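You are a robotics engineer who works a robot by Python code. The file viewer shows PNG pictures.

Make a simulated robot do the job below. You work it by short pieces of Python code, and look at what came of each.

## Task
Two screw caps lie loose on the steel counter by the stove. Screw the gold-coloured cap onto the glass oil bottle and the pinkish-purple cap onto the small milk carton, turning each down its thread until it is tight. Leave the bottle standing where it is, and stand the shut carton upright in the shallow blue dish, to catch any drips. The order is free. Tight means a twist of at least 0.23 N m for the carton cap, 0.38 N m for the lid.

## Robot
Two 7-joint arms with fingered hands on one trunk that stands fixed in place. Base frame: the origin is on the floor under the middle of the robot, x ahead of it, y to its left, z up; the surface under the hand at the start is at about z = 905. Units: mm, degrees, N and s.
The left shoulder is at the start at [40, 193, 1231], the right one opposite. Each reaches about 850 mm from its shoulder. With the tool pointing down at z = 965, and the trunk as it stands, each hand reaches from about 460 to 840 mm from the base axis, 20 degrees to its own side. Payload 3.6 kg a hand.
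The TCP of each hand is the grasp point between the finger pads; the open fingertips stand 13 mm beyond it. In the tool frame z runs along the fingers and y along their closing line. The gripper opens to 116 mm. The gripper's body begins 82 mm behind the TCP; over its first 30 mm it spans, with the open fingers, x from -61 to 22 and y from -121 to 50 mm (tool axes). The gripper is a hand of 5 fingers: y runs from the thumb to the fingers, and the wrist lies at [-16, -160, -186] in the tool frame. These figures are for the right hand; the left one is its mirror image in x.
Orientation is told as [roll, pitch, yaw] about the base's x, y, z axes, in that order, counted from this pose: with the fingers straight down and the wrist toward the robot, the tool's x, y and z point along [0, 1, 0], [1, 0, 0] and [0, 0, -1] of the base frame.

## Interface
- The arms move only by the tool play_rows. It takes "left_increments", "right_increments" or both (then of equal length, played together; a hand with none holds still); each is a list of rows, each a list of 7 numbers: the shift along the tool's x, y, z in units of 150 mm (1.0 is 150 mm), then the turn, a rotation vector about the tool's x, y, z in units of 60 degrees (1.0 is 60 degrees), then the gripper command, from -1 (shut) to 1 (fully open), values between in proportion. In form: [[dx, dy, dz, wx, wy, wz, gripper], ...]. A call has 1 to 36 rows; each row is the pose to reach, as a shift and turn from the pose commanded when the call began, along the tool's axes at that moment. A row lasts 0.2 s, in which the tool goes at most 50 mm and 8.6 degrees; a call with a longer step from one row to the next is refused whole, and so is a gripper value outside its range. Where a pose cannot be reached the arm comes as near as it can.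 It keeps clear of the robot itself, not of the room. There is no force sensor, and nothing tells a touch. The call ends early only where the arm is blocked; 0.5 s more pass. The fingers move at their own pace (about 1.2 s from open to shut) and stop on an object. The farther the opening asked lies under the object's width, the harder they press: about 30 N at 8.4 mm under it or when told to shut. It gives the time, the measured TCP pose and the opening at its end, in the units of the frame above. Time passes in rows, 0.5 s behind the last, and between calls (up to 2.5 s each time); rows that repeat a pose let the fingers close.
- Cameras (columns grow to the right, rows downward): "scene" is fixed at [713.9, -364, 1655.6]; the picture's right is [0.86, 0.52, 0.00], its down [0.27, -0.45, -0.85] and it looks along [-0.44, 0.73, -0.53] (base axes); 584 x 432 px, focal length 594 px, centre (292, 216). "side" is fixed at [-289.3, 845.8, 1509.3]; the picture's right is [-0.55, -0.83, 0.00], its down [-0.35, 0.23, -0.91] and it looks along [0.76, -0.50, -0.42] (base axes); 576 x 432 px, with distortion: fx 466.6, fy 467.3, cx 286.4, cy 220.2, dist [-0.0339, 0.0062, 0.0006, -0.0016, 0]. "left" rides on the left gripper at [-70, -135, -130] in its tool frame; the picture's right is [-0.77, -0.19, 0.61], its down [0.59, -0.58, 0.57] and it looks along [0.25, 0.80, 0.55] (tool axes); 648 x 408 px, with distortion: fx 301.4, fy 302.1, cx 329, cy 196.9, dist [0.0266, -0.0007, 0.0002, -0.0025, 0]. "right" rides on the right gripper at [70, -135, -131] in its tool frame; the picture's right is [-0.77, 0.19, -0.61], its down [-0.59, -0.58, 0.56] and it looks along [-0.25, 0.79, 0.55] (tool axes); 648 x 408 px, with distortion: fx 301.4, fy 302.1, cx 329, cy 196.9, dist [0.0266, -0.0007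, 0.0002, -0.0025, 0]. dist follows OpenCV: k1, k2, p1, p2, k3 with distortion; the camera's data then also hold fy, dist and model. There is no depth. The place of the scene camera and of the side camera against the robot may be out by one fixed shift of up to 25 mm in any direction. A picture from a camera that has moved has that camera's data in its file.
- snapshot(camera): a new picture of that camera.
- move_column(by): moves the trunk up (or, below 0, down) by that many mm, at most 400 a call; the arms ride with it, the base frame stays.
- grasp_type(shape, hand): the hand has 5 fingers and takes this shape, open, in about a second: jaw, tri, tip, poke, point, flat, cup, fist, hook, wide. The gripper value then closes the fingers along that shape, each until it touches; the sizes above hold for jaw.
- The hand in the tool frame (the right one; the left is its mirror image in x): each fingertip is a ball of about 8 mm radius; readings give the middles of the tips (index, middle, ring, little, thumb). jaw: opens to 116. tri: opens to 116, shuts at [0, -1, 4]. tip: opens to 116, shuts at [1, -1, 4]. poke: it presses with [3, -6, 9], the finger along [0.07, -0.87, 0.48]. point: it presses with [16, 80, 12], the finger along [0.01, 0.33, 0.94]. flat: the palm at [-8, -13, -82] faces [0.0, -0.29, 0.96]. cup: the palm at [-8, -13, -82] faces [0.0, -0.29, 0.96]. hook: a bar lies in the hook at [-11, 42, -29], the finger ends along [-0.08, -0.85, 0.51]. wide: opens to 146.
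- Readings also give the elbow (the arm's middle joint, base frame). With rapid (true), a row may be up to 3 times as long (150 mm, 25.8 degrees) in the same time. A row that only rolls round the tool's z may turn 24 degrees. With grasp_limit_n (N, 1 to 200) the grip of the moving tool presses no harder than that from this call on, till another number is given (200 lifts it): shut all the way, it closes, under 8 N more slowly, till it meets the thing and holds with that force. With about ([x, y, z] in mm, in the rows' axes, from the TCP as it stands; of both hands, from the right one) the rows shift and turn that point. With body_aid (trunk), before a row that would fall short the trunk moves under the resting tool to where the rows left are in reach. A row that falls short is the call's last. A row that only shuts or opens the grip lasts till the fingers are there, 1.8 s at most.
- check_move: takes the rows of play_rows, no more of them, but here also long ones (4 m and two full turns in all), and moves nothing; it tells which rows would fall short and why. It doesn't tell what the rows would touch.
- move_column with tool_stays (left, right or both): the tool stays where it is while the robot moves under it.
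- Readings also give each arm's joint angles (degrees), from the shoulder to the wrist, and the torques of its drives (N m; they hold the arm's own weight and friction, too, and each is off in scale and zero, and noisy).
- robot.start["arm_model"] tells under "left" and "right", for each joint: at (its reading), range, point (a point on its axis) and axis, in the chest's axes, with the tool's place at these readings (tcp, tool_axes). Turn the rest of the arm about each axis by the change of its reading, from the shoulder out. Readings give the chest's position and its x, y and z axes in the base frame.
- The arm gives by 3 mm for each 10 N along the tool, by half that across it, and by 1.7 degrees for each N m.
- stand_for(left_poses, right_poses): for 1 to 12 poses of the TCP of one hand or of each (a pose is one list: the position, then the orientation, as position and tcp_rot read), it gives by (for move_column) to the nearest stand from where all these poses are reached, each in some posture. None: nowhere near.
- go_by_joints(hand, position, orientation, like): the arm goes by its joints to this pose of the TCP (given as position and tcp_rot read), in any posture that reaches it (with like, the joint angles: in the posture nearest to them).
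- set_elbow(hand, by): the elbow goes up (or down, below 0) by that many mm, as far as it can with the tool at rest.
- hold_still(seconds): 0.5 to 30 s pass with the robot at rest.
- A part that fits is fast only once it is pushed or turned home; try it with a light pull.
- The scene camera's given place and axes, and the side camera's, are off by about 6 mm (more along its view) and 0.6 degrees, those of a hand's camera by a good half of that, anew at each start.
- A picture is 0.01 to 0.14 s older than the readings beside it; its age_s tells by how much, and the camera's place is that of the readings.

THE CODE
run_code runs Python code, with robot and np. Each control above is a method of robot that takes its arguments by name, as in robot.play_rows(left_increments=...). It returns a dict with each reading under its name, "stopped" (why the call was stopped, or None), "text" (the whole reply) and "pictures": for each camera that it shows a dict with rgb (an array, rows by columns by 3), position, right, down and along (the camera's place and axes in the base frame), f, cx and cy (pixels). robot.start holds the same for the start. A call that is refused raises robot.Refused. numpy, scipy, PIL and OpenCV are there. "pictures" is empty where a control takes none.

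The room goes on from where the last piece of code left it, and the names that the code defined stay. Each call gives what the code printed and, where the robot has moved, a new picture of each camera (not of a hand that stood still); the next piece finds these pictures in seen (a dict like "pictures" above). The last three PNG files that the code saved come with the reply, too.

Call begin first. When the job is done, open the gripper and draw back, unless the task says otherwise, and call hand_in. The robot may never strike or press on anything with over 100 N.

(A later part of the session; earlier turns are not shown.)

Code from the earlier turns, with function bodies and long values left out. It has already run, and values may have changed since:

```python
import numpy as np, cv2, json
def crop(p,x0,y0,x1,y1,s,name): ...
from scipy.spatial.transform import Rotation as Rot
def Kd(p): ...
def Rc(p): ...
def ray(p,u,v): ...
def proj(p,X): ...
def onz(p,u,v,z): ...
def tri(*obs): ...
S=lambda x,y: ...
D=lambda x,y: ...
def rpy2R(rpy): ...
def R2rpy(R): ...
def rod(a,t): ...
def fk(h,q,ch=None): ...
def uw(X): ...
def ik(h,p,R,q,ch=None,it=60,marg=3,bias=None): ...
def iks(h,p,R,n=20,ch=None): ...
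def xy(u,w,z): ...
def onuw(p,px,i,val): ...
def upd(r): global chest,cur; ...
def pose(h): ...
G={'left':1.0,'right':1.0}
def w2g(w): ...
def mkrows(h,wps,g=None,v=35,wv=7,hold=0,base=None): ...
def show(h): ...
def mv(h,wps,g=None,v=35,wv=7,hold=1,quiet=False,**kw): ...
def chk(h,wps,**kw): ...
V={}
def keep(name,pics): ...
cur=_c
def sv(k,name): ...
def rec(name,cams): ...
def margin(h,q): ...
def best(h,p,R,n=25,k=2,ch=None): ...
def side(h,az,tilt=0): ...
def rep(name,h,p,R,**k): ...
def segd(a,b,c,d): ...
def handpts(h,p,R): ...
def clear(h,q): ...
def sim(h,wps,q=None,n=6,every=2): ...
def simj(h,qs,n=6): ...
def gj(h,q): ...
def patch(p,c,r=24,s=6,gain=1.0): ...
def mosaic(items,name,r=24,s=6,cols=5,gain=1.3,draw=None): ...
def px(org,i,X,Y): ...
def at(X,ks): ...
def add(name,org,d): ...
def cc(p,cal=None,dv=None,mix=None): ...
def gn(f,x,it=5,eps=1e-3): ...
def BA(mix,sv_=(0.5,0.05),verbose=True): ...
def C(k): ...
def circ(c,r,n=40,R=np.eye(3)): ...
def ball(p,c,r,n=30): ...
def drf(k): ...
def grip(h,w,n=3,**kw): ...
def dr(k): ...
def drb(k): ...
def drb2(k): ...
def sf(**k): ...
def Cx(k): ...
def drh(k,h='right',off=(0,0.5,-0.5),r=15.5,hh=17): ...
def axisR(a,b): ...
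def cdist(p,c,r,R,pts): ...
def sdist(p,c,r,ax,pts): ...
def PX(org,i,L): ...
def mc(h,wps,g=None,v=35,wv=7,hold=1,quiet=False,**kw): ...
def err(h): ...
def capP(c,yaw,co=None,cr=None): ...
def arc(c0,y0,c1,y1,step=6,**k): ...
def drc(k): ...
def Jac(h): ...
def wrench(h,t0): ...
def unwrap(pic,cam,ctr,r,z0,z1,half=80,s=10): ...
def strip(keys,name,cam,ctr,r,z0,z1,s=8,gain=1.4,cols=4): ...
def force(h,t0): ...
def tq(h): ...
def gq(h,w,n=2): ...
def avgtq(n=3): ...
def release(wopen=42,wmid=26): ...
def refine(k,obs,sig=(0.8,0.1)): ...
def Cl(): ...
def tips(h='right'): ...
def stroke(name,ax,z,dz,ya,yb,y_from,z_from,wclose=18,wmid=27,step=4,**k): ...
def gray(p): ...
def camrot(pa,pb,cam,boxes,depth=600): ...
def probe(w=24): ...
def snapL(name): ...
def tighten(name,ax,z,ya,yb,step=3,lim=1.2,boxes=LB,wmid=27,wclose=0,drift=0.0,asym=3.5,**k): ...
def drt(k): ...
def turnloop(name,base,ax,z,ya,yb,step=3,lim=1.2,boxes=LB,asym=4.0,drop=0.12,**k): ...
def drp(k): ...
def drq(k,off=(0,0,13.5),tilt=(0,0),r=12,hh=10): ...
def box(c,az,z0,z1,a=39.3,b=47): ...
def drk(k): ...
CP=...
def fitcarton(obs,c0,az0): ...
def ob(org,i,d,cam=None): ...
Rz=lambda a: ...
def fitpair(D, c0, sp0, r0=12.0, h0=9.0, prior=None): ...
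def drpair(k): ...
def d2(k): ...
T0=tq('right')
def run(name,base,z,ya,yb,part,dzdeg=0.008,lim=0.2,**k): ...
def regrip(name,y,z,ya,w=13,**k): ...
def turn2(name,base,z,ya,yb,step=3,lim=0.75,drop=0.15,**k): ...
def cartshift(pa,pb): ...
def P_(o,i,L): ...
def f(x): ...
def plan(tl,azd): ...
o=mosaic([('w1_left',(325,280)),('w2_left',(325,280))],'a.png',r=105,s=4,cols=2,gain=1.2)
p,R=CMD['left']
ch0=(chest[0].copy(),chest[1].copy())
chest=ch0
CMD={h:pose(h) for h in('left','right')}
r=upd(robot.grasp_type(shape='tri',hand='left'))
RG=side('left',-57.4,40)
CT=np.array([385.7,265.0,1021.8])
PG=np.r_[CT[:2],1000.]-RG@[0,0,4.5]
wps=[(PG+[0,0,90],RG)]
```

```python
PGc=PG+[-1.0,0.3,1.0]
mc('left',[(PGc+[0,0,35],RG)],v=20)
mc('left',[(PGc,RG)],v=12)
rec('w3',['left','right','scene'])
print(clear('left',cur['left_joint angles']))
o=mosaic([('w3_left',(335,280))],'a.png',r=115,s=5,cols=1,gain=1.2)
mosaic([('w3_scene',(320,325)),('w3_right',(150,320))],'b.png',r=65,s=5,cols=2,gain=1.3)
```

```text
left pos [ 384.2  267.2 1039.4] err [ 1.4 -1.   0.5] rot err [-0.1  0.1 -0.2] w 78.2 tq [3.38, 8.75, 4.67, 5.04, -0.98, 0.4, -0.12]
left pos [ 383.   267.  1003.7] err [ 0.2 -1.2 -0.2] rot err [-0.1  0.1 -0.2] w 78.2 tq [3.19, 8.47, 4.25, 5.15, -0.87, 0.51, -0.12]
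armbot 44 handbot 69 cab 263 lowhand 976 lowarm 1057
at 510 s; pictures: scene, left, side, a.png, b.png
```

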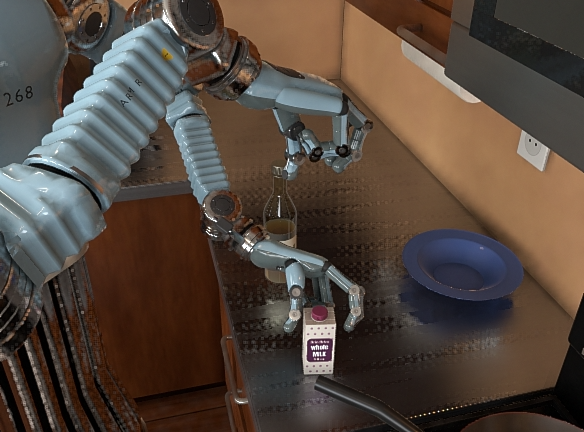

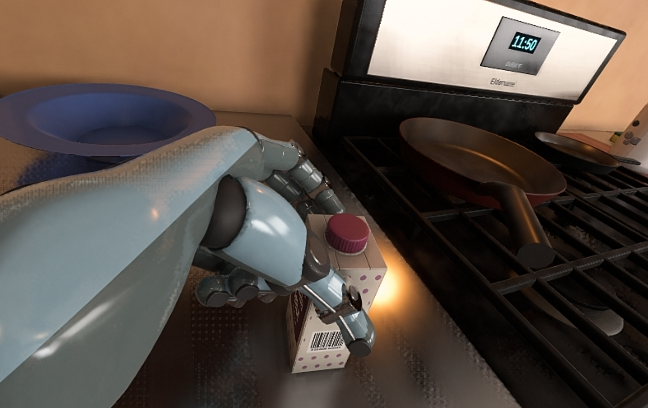

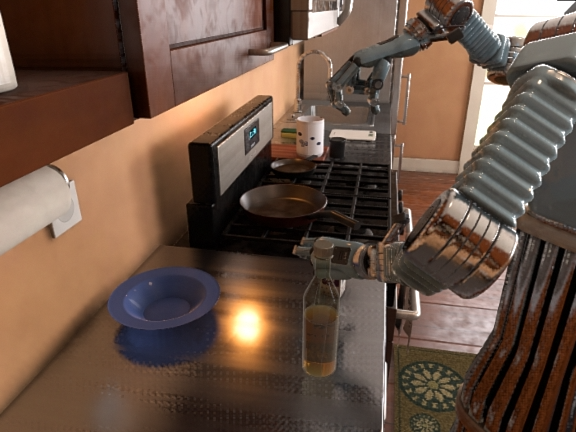

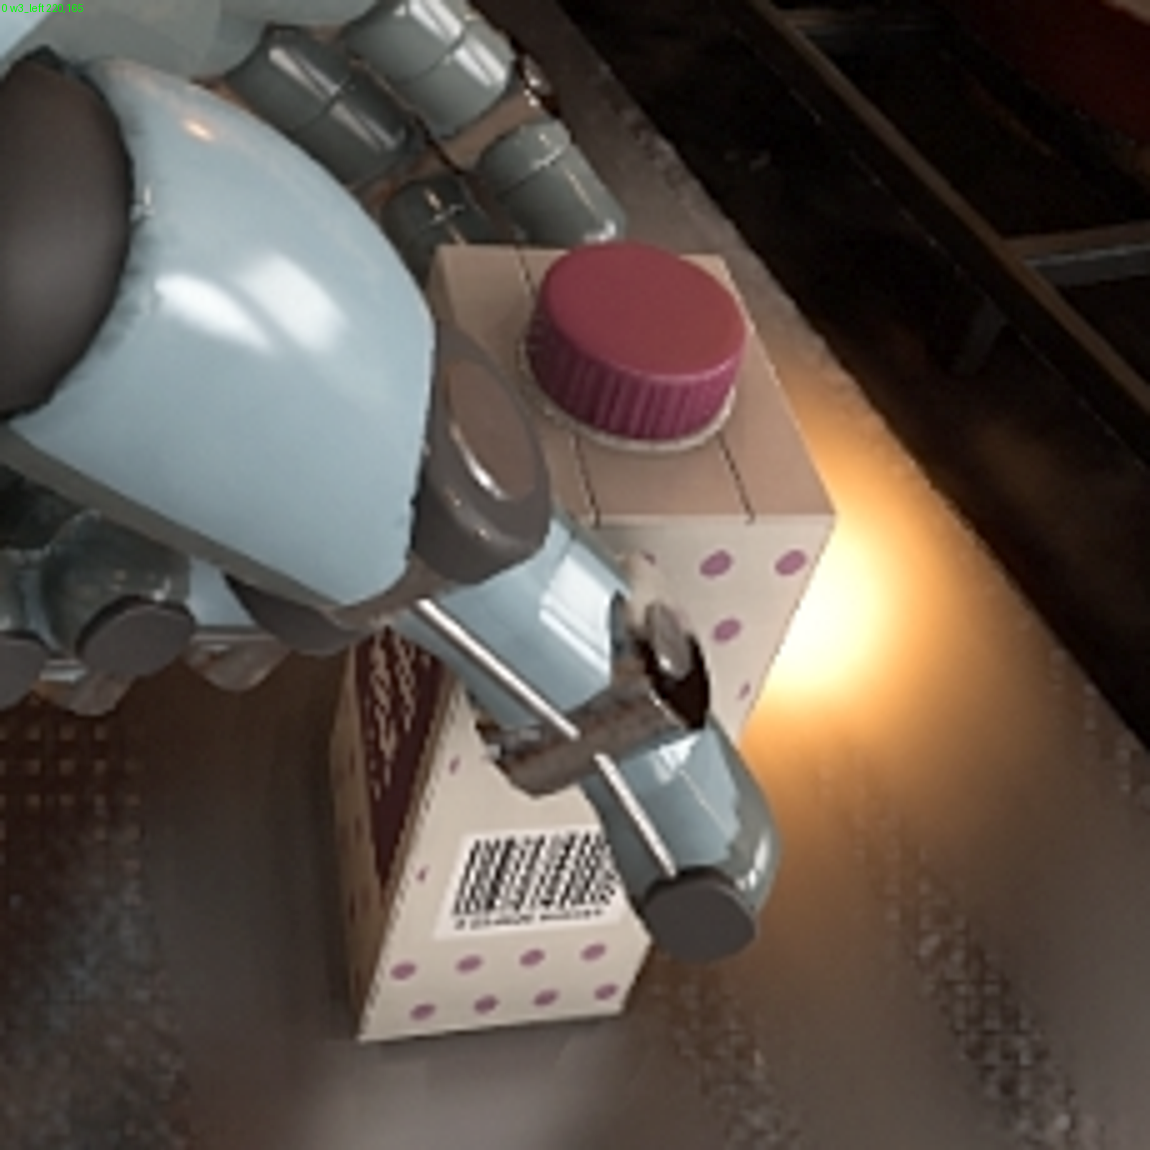

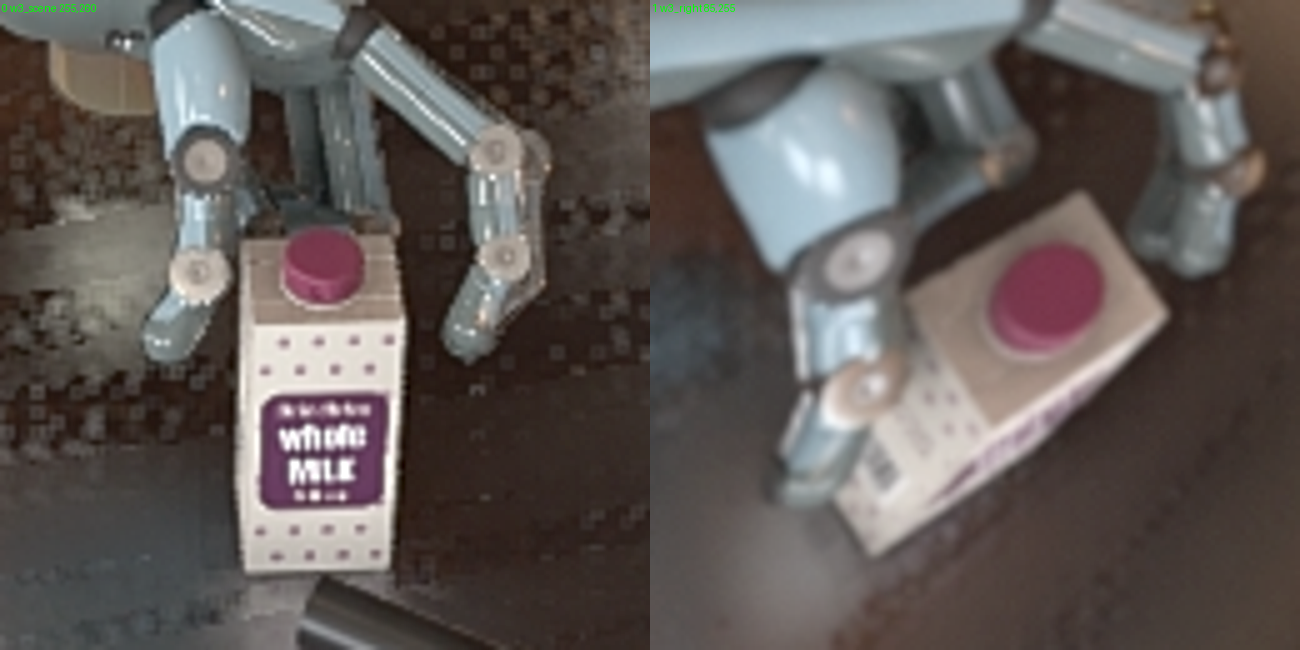

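```python
print(CP)
x3=fitcarton(ob(o,0,{'c1t':(834,514),'c4t':(438,246),'c2b':(358,1040),'c1b':(622,1012)}),CT,-57)
for w in (62,54,49,45):
    gq('left',w,3); rec(f'w4_{w}',['left']); print(w,tips('left'),force('left',T0) if False else '')
o=mosaic([(f'w4_{w}_left',(335,280)) for w in (62,54,49,45)],'a.png',r=105,s=4,cols=2,gain=1.2)
```

```text
{'c1t': (19.65, -23.5, 0), 'c2t': (-19.65, -23.5, 0), 'c4t': (-19.65, 23.5, 0), 'c3t': (19.65, 23.5, 0), 'c1b': (19.65, -23.5, -107), 'c2b': (-19.65, -23.5, -107), 'c4b': (-19.65, 23.5, -107), 'c3b': (19.65, 23.5, -107), 'sp': (0, 0, 8.5)}
carton top [ 386.2  264.6 1020.1] tilt [-0.4  0.4] az -57.2 cost 1.1 sd [0.8 0.2 0.7 0.2 0.3 0.4]
62 tips [[-10.1, 38.3, 3.7], [9.2, 39.3, 3.8], [-0.2, -40.4, 4.4]] dx -1.1 dy -0.8 w 62.2 
54 tips [[-9.8, 33.4, 5.0], [9.4, 34.1, 5.2], [-0.1, -35.0, 5.2]] dx -0.8 dy -0.6 w 52.5 
49 tips [[-9.0, 33.5, 4.3], [10.0, 33.4, 5.0], [-0.3, -32.6, 5.5]] dx 0.1 dy 0.4 w 51.2 
45 tips [[-9.0, 33.5, 4.3], [10.0, 33.4, 5.0], [-0.2, -31.0, 4.9]] dx 0.1 dy 1.2 w 49.2
at 515 s; pictures: scene, left, side, a.png
```

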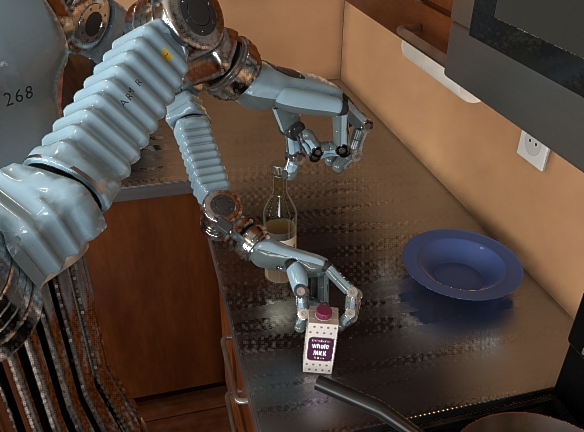

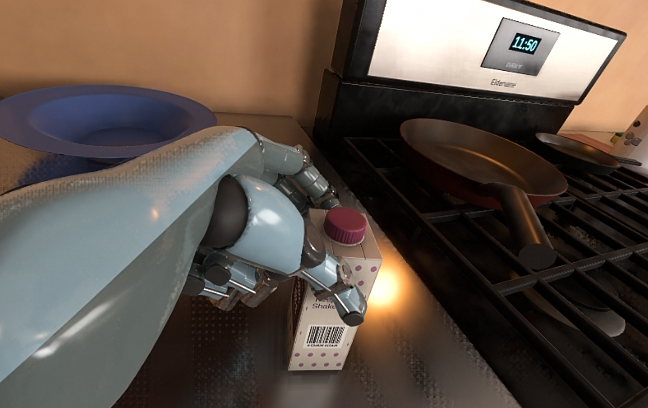

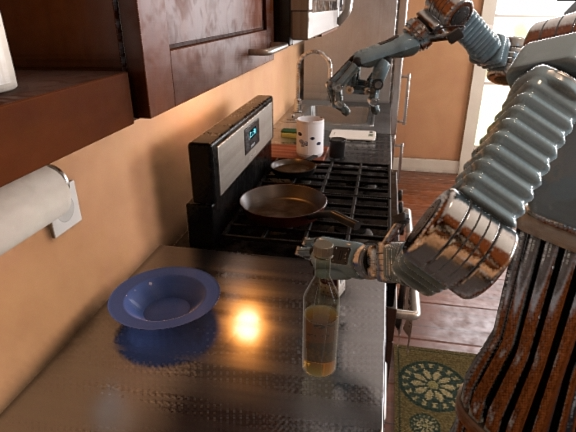

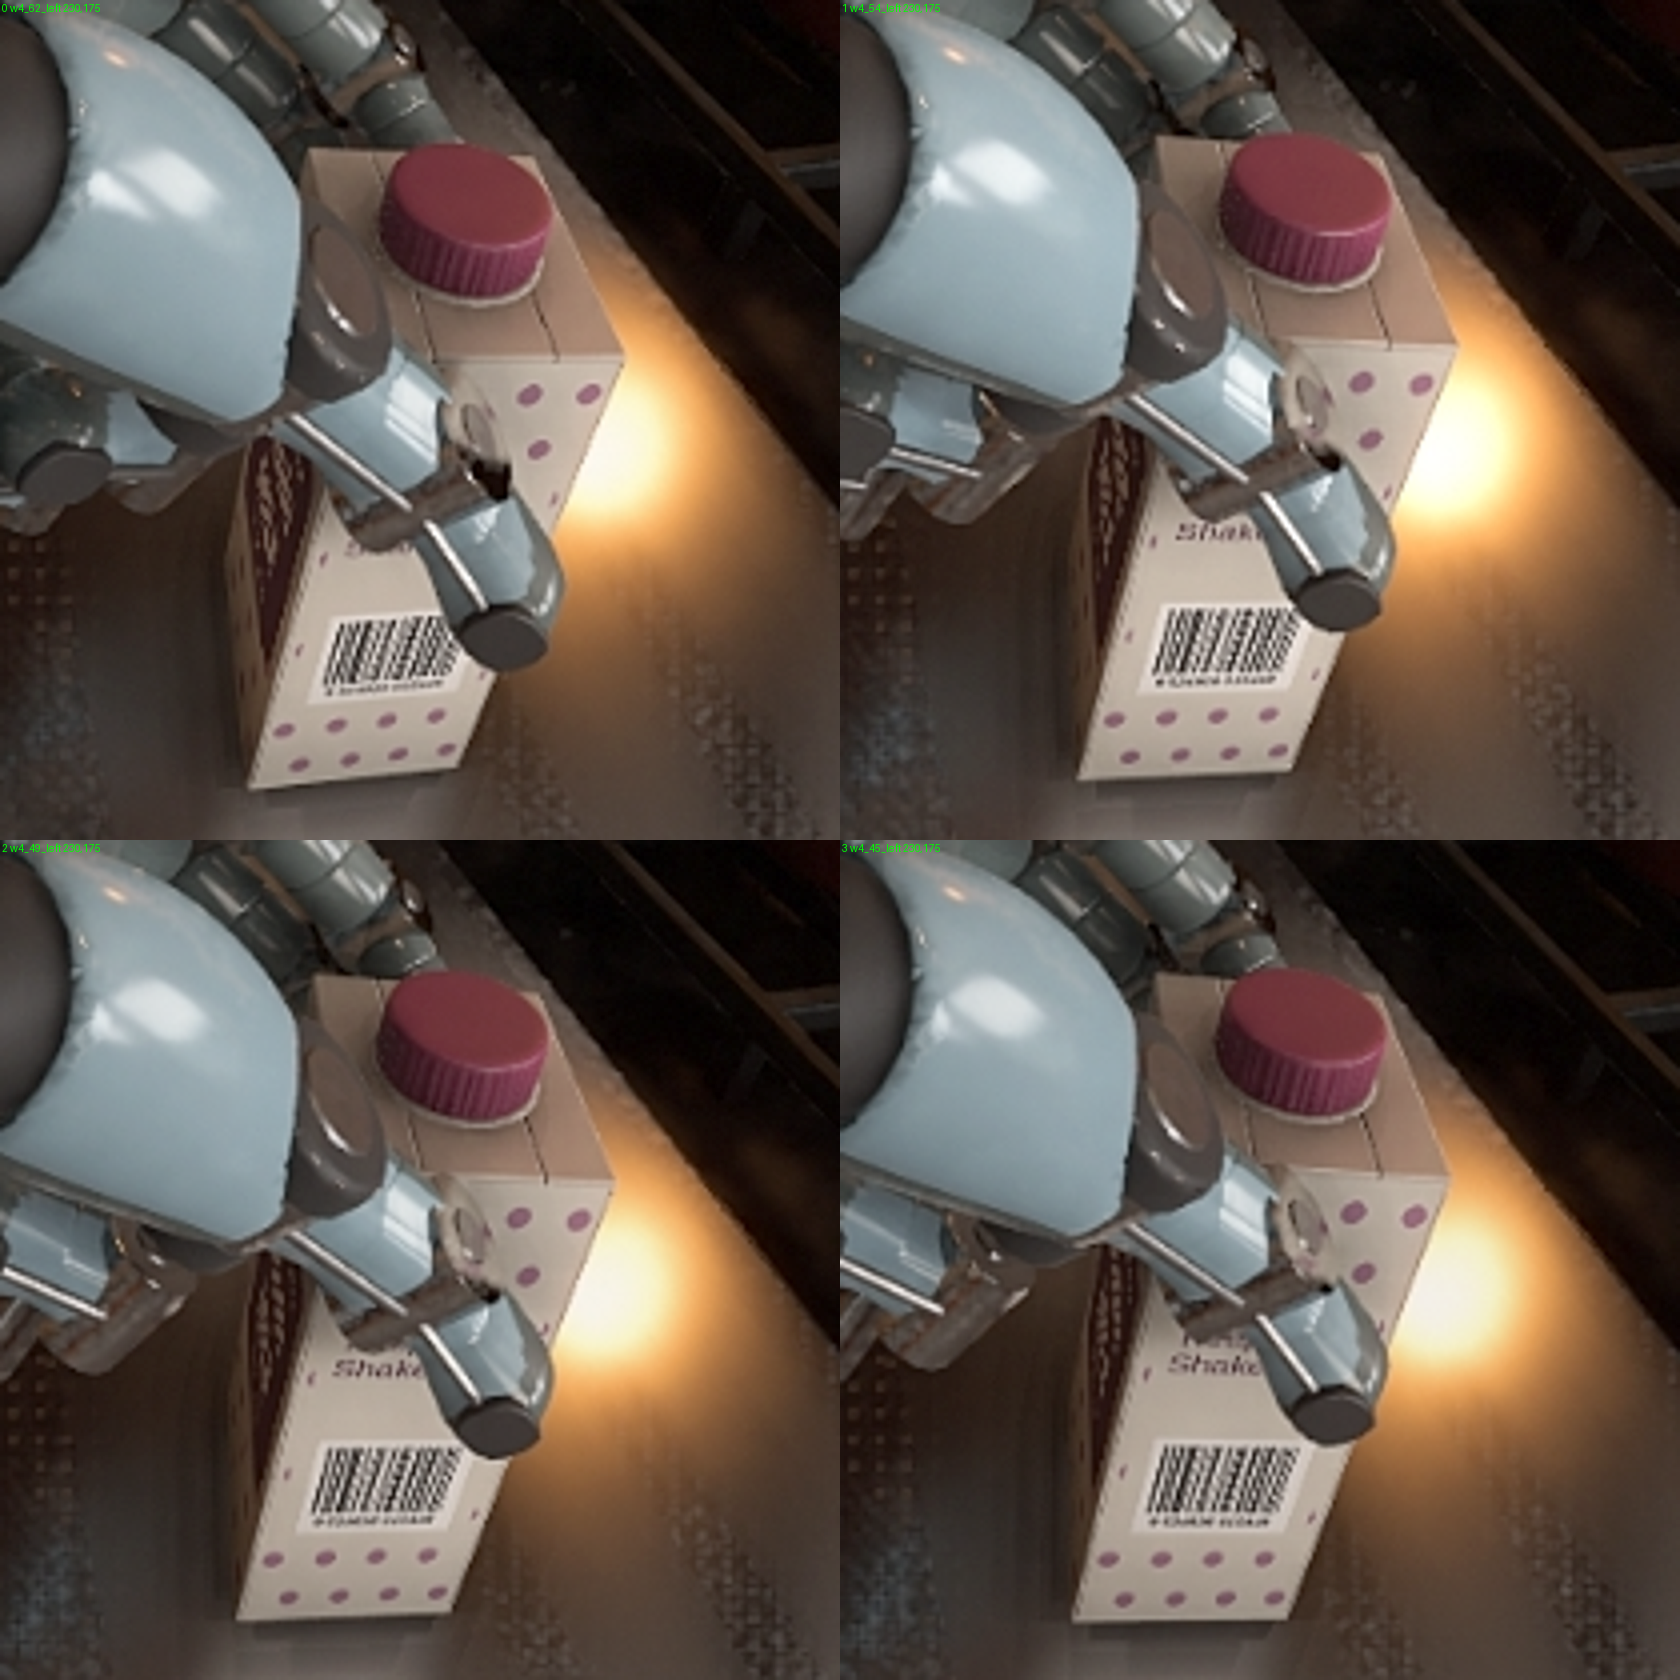

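```python
x4=fitcarton(ob(o,3,{'c1t':(1449,1176),'c4t':(1158,976),'c2b':(1072,1620),'c1b':(1286,1617),'c3t':(1381,995)}),CT,-62)
gq('left',41,3); print(tips('left')); rec('w5a',['left'])
p,R=CMD['left']
mc('left',[(p+[0,0,15],None)],v=6)
rec('w5b',['left','scene']); print(tips('left'))
upd(robot.hold_still(seconds=3)); rec('w5c',['left','scene']); print(tips('left'))
o=mosaic([(f'w5{w}_left',(335,280)) for w in 'abc']+[('w5c_scene',(320,320))],'a.png',r=105,s=4,cols=2,gain=1.2)
```

```text
carton top [ 393.   268.7 1021.3] tilt [-1.7  3.9] az -62.3 cost 5.9 sd [0.7 0.2 0.5 0.2 0.3 0.4]
tips [[-9.6, 32.1, 5.2], [9.0, 33.0, 4.6], [0.1, -28.1, 6.1]] dx -1.0 dy 2.2 w 36.5
left pos [ 383.5  268.2 1017.5] err [ 0.7 -0.  -1.4] rot err [ 0.   0.1 -0.2] w 46.9 tq [3.86, 8.57, 5.32, 5.22, -1.13, 0.37, 0.02]
tips [[-9.6, 32.1, 5.2], [10.1, 32.4, 4.7], [0.0, -29.4, 5.1]] dx -0.3 dy 1.4 w 46.9
tips [[-9.6, 32.1, 5.2], [8.3, 32.3, 5.5], [-1.1, -29.3, 5.0]] dx -0.2 dy 1.5 w 46.9
at 521 s; pictures: scene, left, side, a.png
```

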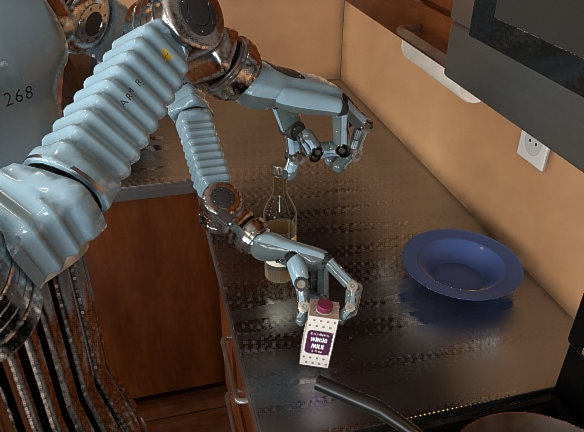

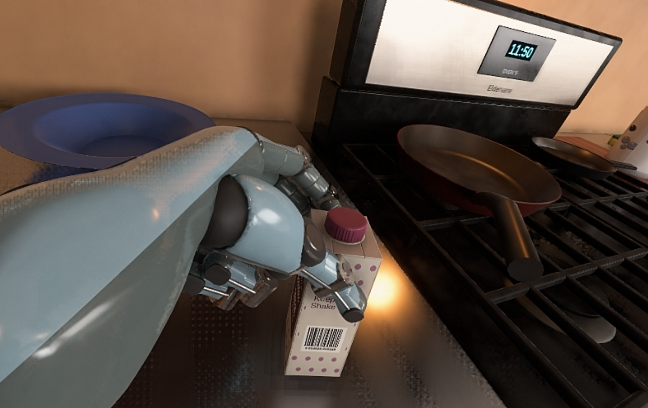

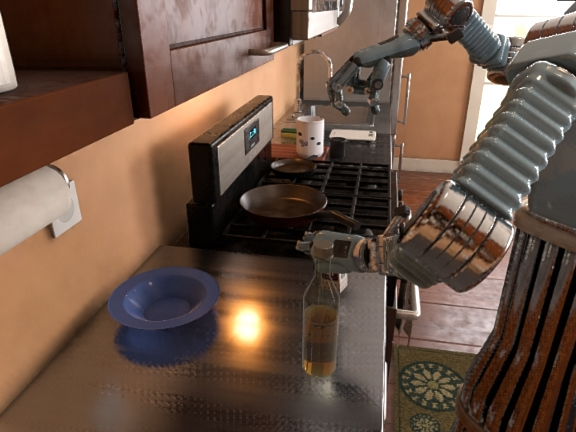

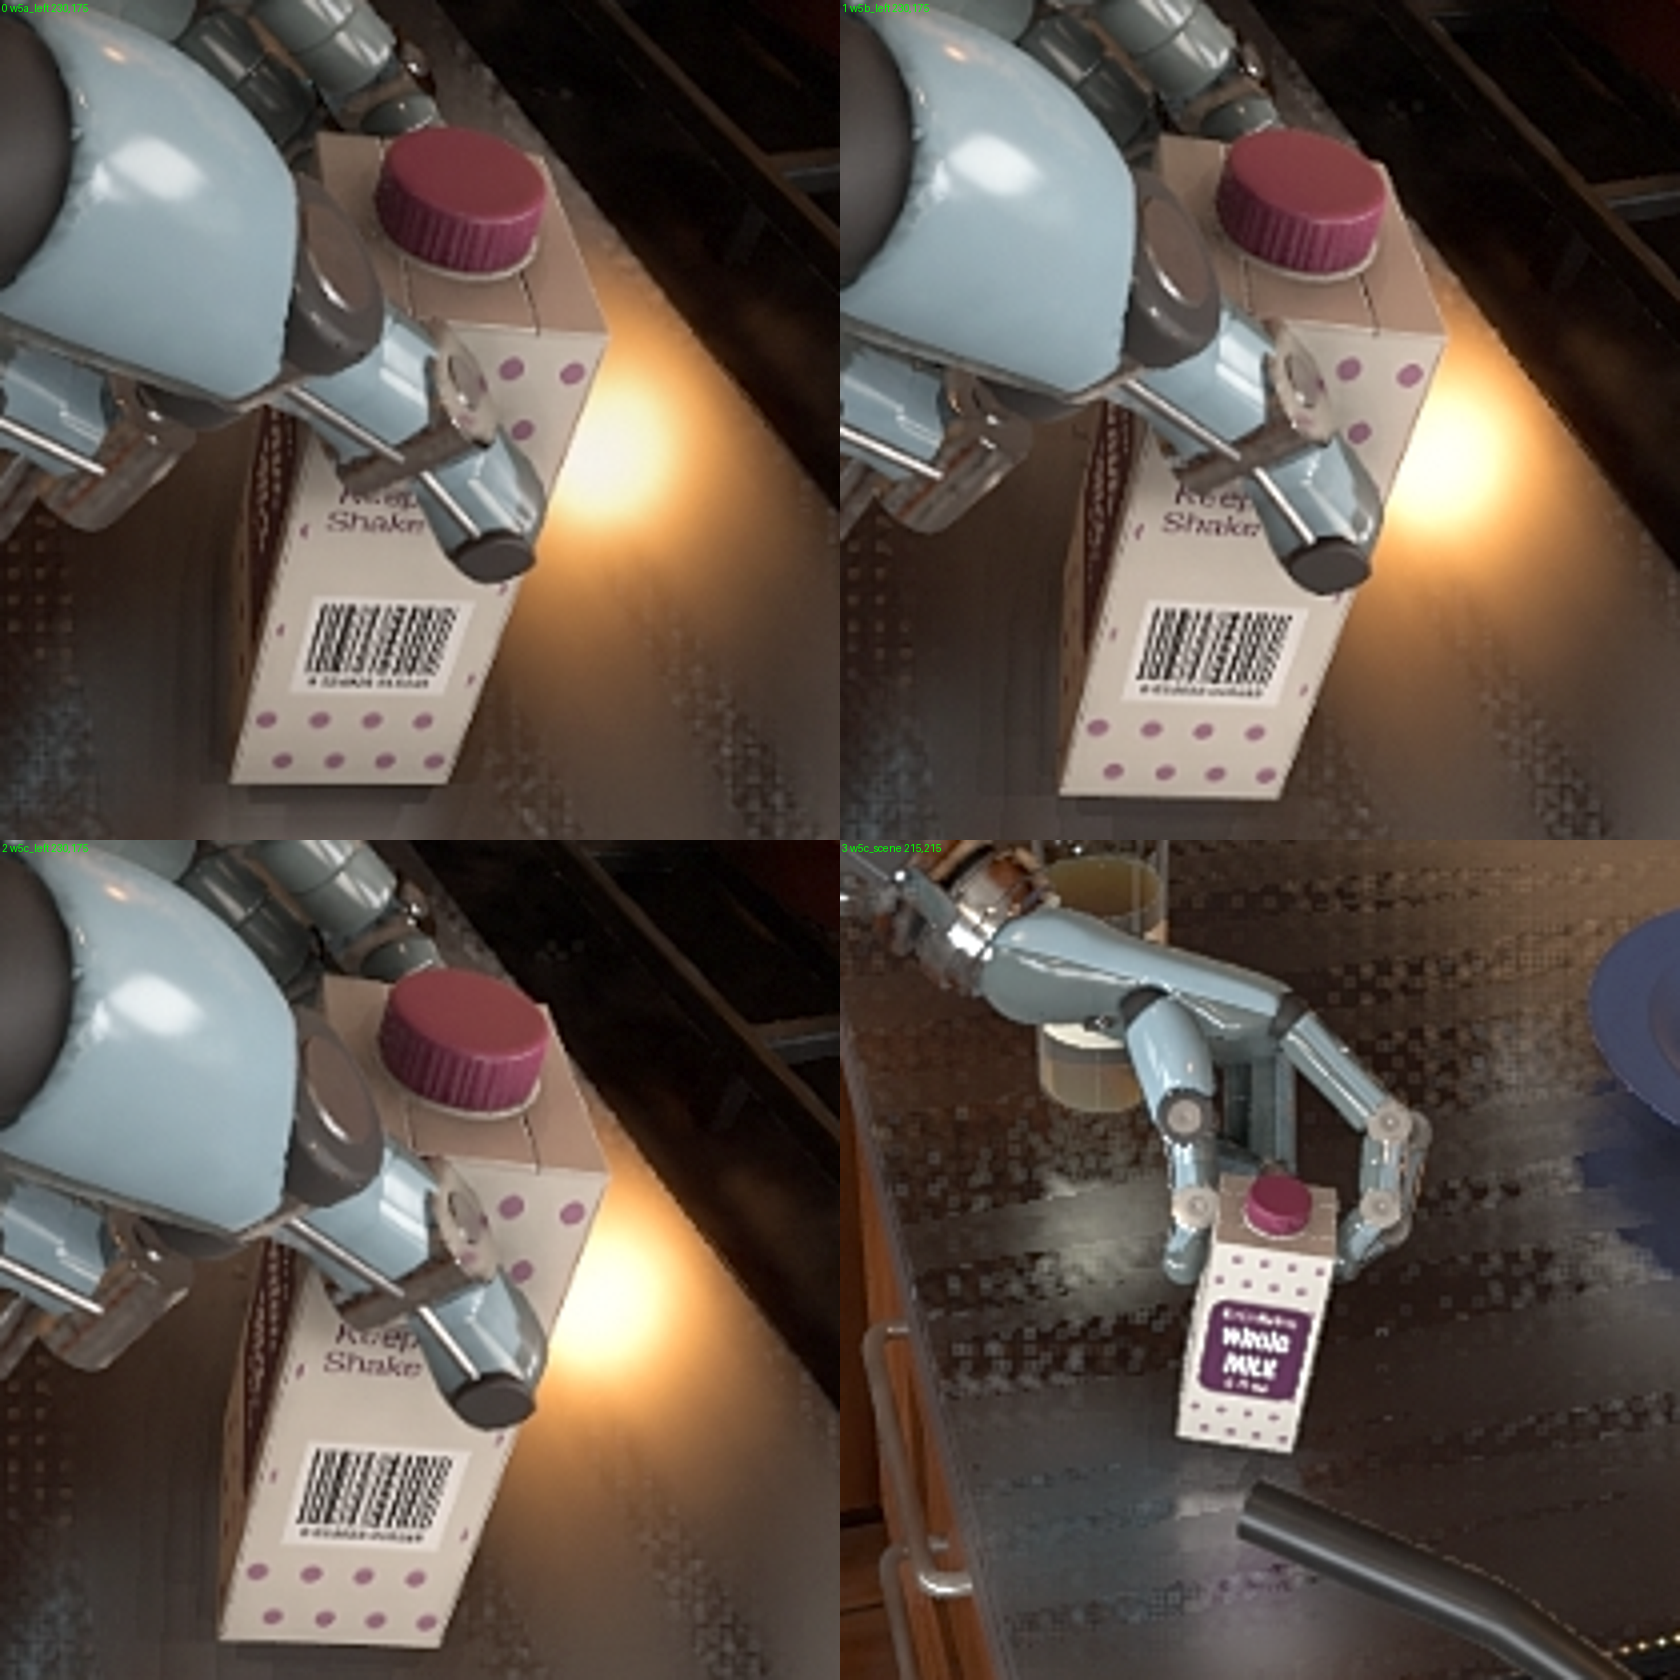

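```python
x5=fitcarton(ob(o,2,{'c1t':(609,1177),'c4t':(324,976),'c2b':(219,1639),'c1b':(439,1647),'c3t':(547,1004)})+ob(o,3,{'c1t':(1213,1242),'c3t':(1333,1258),'c1b':(1175,1437),'c3b':(1293,1452)}),CT+[0,0,15],-62)
def cartR(x): return Rot.from_rotvec(np.radians([x[3],x[4],0])).as_matrix()@Rot.from_euler('z',x[5],degrees=True).as_matrix()
def inhand(x,tool):
    p,R=tool; Rc=cartR(x); bot=x[:3]+Rc@[0,0,-107]
    return R.T@(bot-p),R.T@Rc
IH=inhand(x5,V['w5c_left']['tool']); print(IH)
def HP(bot,az):
    Rc=Rot.from_euler('z',az,degrees=True).as_matrix(); R=Rc@IH[1].T; return np.array(bot,float)-R@IH[0],R
for az in (-62,25):
    p,R=HP([516.5,607,920.4],az); print(p,R2rpy(R),'approach',R[:,2],'y',R[:,1])
wps=[HP([395,270,975],-60),HP([480,330,1010],-25),HP([520,440,1010],10),HP([520,530,1010],22),HP([516.5,607,1000],24),HP([516.5,607,920],24)]
sim('left',wps,every=3)
```

```text
carton top [ 390.3  268.3 1036.4] tilt [-2.   6.1] az -65.1 cost 11.1 sd [0.3 0.2 0.2 0.1 0.2 0.3]
(array([66.5, -5.9, 56.8]), array([[-0.6,  0. , -0.8],
       [-0.1,  1. ,  0.1],
       [ 0.8,  0.2, -0.6]]))
[ 511.9  607.4 1007.9] [-51.5  -6.1  35.6] approach [ 0.5 -0.6 -0.6] y [0.8 0.6 0.1]
[ 515.9  602.4 1007.9] [-51.5  -6.1 122.6] approach [ 0.6  0.5 -0.6] y [-0.5  0.8  0.1]
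[-18.  59. -36. 116. 128.  38. -20.] e 0 elb [ -38.  450. 1284.] armbot 52 handbot 71 cab 251 lowhand 1017 lowarm 1083
[-19.  58. -35. 119. 127.  42. -22.] e 0 elb [ -42.  447. 1282.] armbot 59 handbot 73 cab 233 lowhand 1043 lowarm 1093
-
[-11.  50. -34. 120. 139.  61. -33.] e 0 elb [ -11.  421. 1243.] armbot 69 handbot 96 cab 215 lowhand 1060 lowarm 1111
[ -1.  39. -31. 115. 143.  78. -40.] e 0 elb [  41.  379. 1203.] armbot 65 handbot 132 cab 187 lowhand 1078 lowarm 1128
-
[  7.  32. -26. 103. 142.  89. -39.] e 0 elb [  86.  347. 1190.] armbot 57 handbot 131 cab 156 lowhand 1078 lowarm 1128
[ 18.  27. -21.  85. 141.  96. -35.] e 0 elb [ 147.  318. 1195.] armbot 54 handbot 144 cab 156 lowhand 1078 lowarm 1128
-
[ 21.  28. -17.  78. 142.  95. -33.] e 0 elb [ 162.  322. 1204.] armbot 45 handbot 147 cab 156 lowhand 1078 lowarm 1128
[ 25.  29. -14.  69. 143.  93. -31.] e 0 elb [ 181.  326. 1218.] armbot 41 handbot 157 cab 156 lowhand 1078 lowarm 1128
-
[ 25.  31. -12.  63. 145.  88. -30.] e 0 elb [ 184.  337. 1226.] armbot 32 handbot 171 cab 161 lowhand 1073 lowarm 1123
[ 27.  33. -11.  56. 146.  83. -28.] e 0 elb [ 192.  346. 1237.] armbot 26 handbot 184 cab 166 lowhand 1068 lowarm 1118
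-
[ 30.  31. -13.  44. 144.  77. -21.] e 0 elb [ 206.  330. 1237.] armbot 38 handbot 184 cab 206 lowhand 1028 lowarm 1078
[ 38.  27. -16.  21. 140.  67. -10.] e 0 elb [ 244.  300. 1254.] armbot 73 handbot 184 cab 246 lowhand 988 lowarm 1038
-
at 521 s; pictures: none, as the robot has not moved
```

```python
p,R=CMD['right']
mc('right',[(p+[0,-70,10],None)],v=30)
wps=[HP([392,268,975],-60),HP([480,330,1000],-25),HP([520,440,1000],10)]
print(robot.check_move(left_increments=mkrows('left',wps,base=CMD['left'],v=18,wv=4.5))['text'][:200])
mc('left',wps,v=18,wv=4.5)
show('left'); print(clear('left',cur['left_joint angles']),chest[0]); print(tips('left'))
rec('w6',['left','scene','side'])
o=mosaic([('w5c_left',(335,280)),('w6_left',(335,280))],'a.png',r=105,s=4,cols=2,gain=1.2)
```

```text
right pos [ 399.2  129.5 1331.2] err [-0.1 -0.6  2.4] rot err [-0.1  0.1 -0. ] w 44.4 tq [13.74, 4.77, 6.43, 1.93, -0.62, 1.1, -0.17]
every row is in reach
left fingertips at the last pose, as now bent (base frame): [[519.0, 468.0, 1094.0], [507.0, 466.0, 1079.0], [464.0, 389.0, 1104.0], [452.0, 384.0, 1099.0], [532.0, 409.0, 1080.0
left pos [ 517.3  435.1 1087.7] err [-0.9 -0.7  0.2] rot err [0.1 0.1 0.1] w 47.4 tq [11.49, 5.97, 3.04, 6.03, -2.1, -0.01, -0.04]
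left [ 517.3  435.1 1087.7] [-51.4  -6.3 107.7] w 47.4 q [ 17.3  25.3 -19.6  83.8 139.   94.2 -34.8] elb [ 145.7  310.8 1189.7] t 526.4
armbot 60 handbot 142 cab 166 lowhand 1068 lowarm 1118 [   0.8    0.5 1454.8]
tips [[-9.6, 32.1, 5.2], [9.4, 32.1, 5.1], [-0.5, -28.0, 5.0]] dx 0.0 dy 2.1 w 47.4
at 526 s; pictures: scene, right, left, side, a.png
```

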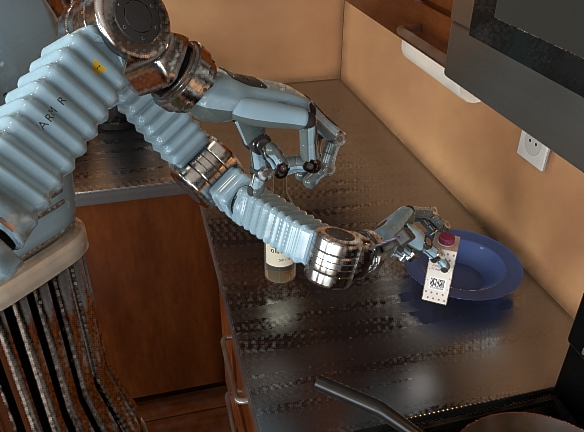

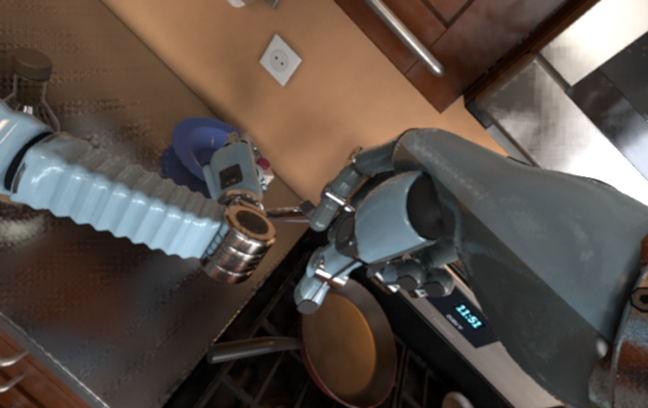

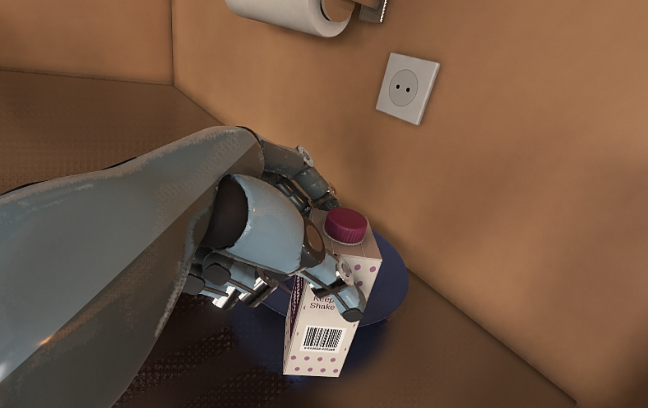

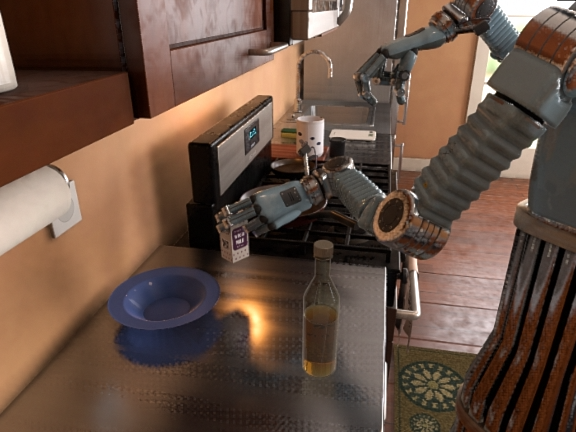

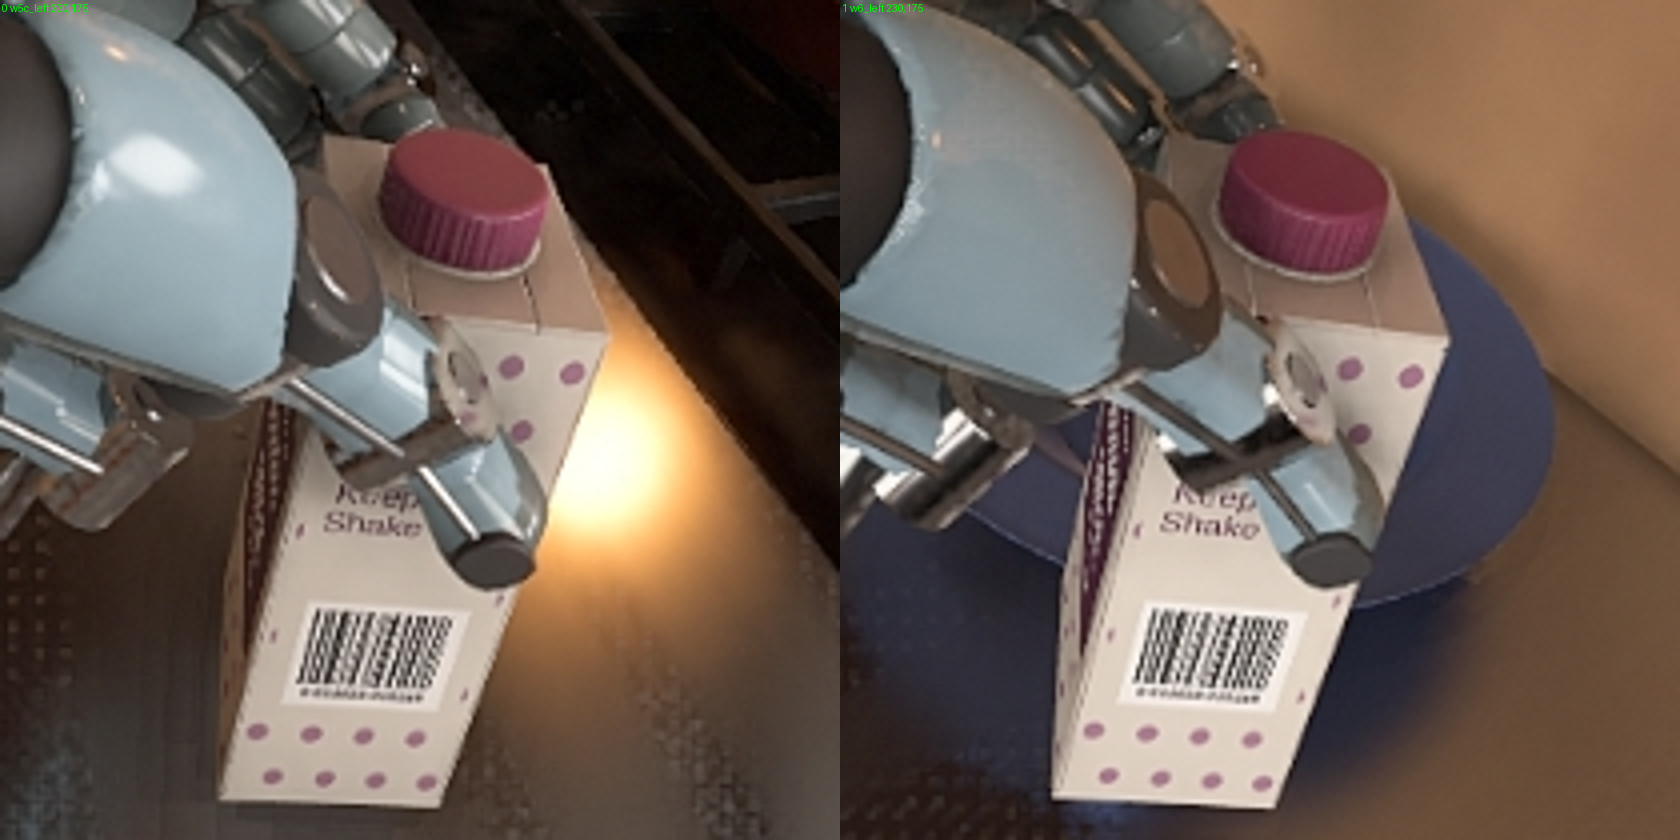

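```python
wps=[HP([520,520,995],21),HP([516.5,607,985],23),HP([516.5,607,950],23)]
sim('left',wps+[HP([516.5,607,919],23)],every=3)
print(robot.check_move(left_increments=mkrows('left',wps+[HP([516.5,607,915],23)],base=CMD['left'],v=16,wv=4))['text'][:60])
mc('left',wps,v=16,wv=4)
show('left'); print(clear('left',cur['left_joint angles']),chest[0]); print(tips('left'))
rec('w7',['left','scene','side'])
o=mosaic([('w7_left',(335,280))],'a.png',r=105,s=4,cols=1,gain=1.3)
o2=mosaic([('w7_scene',(463,245)),('w7_side',(168,280))],'b.png',r=70,s=6,cols=2,gain=1.5)
```

```text
[ 20.  26. -17.  77. 140.  93. -33.] e 0 elb [ 159.  314. 1199.] armbot 52 handbot 146 cab 168 lowhand 1065 lowarm 1116
[ 24.  27. -14.  68. 141.  92. -30.] e 0 elb [ 179.  316. 1211.] armbot 47 handbot 154 cab 171 lowhand 1063 lowarm 1113
-
[ 25.  30. -12.  62. 143.  86. -29.] e 0 elb [ 182.  330. 1221.] armbot 35 handbot 170 cab 176 lowhand 1058 lowarm 1108
[ 27.  32. -11.  54. 144.  80. -27.] e 0 elb [ 191.  340. 1233.] armbot 27 handbot 182 cab 181 lowhand 1053 lowarm 1103
-
[ 28.  31. -11.  48. 143.  77. -24.] e 0 elb [ 197.  334. 1233.] armbot 32 handbot 182 cab 198 lowhand 1035 lowarm 1086
[ 30.  30. -12.  42. 142.  75. -20.] e 0 elb [ 206.  326. 1235.] armbot 39 handbot 182 cab 216 lowhand 1018 lowarm 1068
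-
[ 32.  29. -13.  35. 141.  71. -17.] e 0 elb [ 217.  317. 1239.] armbot 48 handbot 182 cab 231 lowhand 1002 lowarm 1053
[ 36.  27. -15.  25. 139.  67. -11.] e 0 elb [ 235.  304. 1248.] armbot 65 handbot 182 cab 247 lowhand 987 lowarm 1037
-
every row is in reach
left fingertips at the last pose, as n
left pos [ 518.4  600.7 1037.1] err [ 2.7 -1.8 -0.4] rot err [-0.3  0.1 -0.5] w 47.4 tq [13.32, 10.69, 1.71, 5.58, -1.89, 0.43, -0.08]
left [ 518.4  600.7 1037.1] [-51.2  -5.9 120.1] w 47.4 q [ 29.2  28.4  -8.   43.  138.7  73.6 -22.2] elb [ 204.4  322.6 1232.6] t 529.7
armbot 41 handbot 183 cab 215 lowhand 1018 lowarm 1070 [   1.     0.6 1455.1]
tips [[-9.6, 32.1, 5.2], [9.4, 32.1, 5.1], [-0.5, -28.0, 5.0]] dx 0.0 dy 2.1 w 47.4
at 530 s; pictures: scene, left, side, a.png, b.png
```

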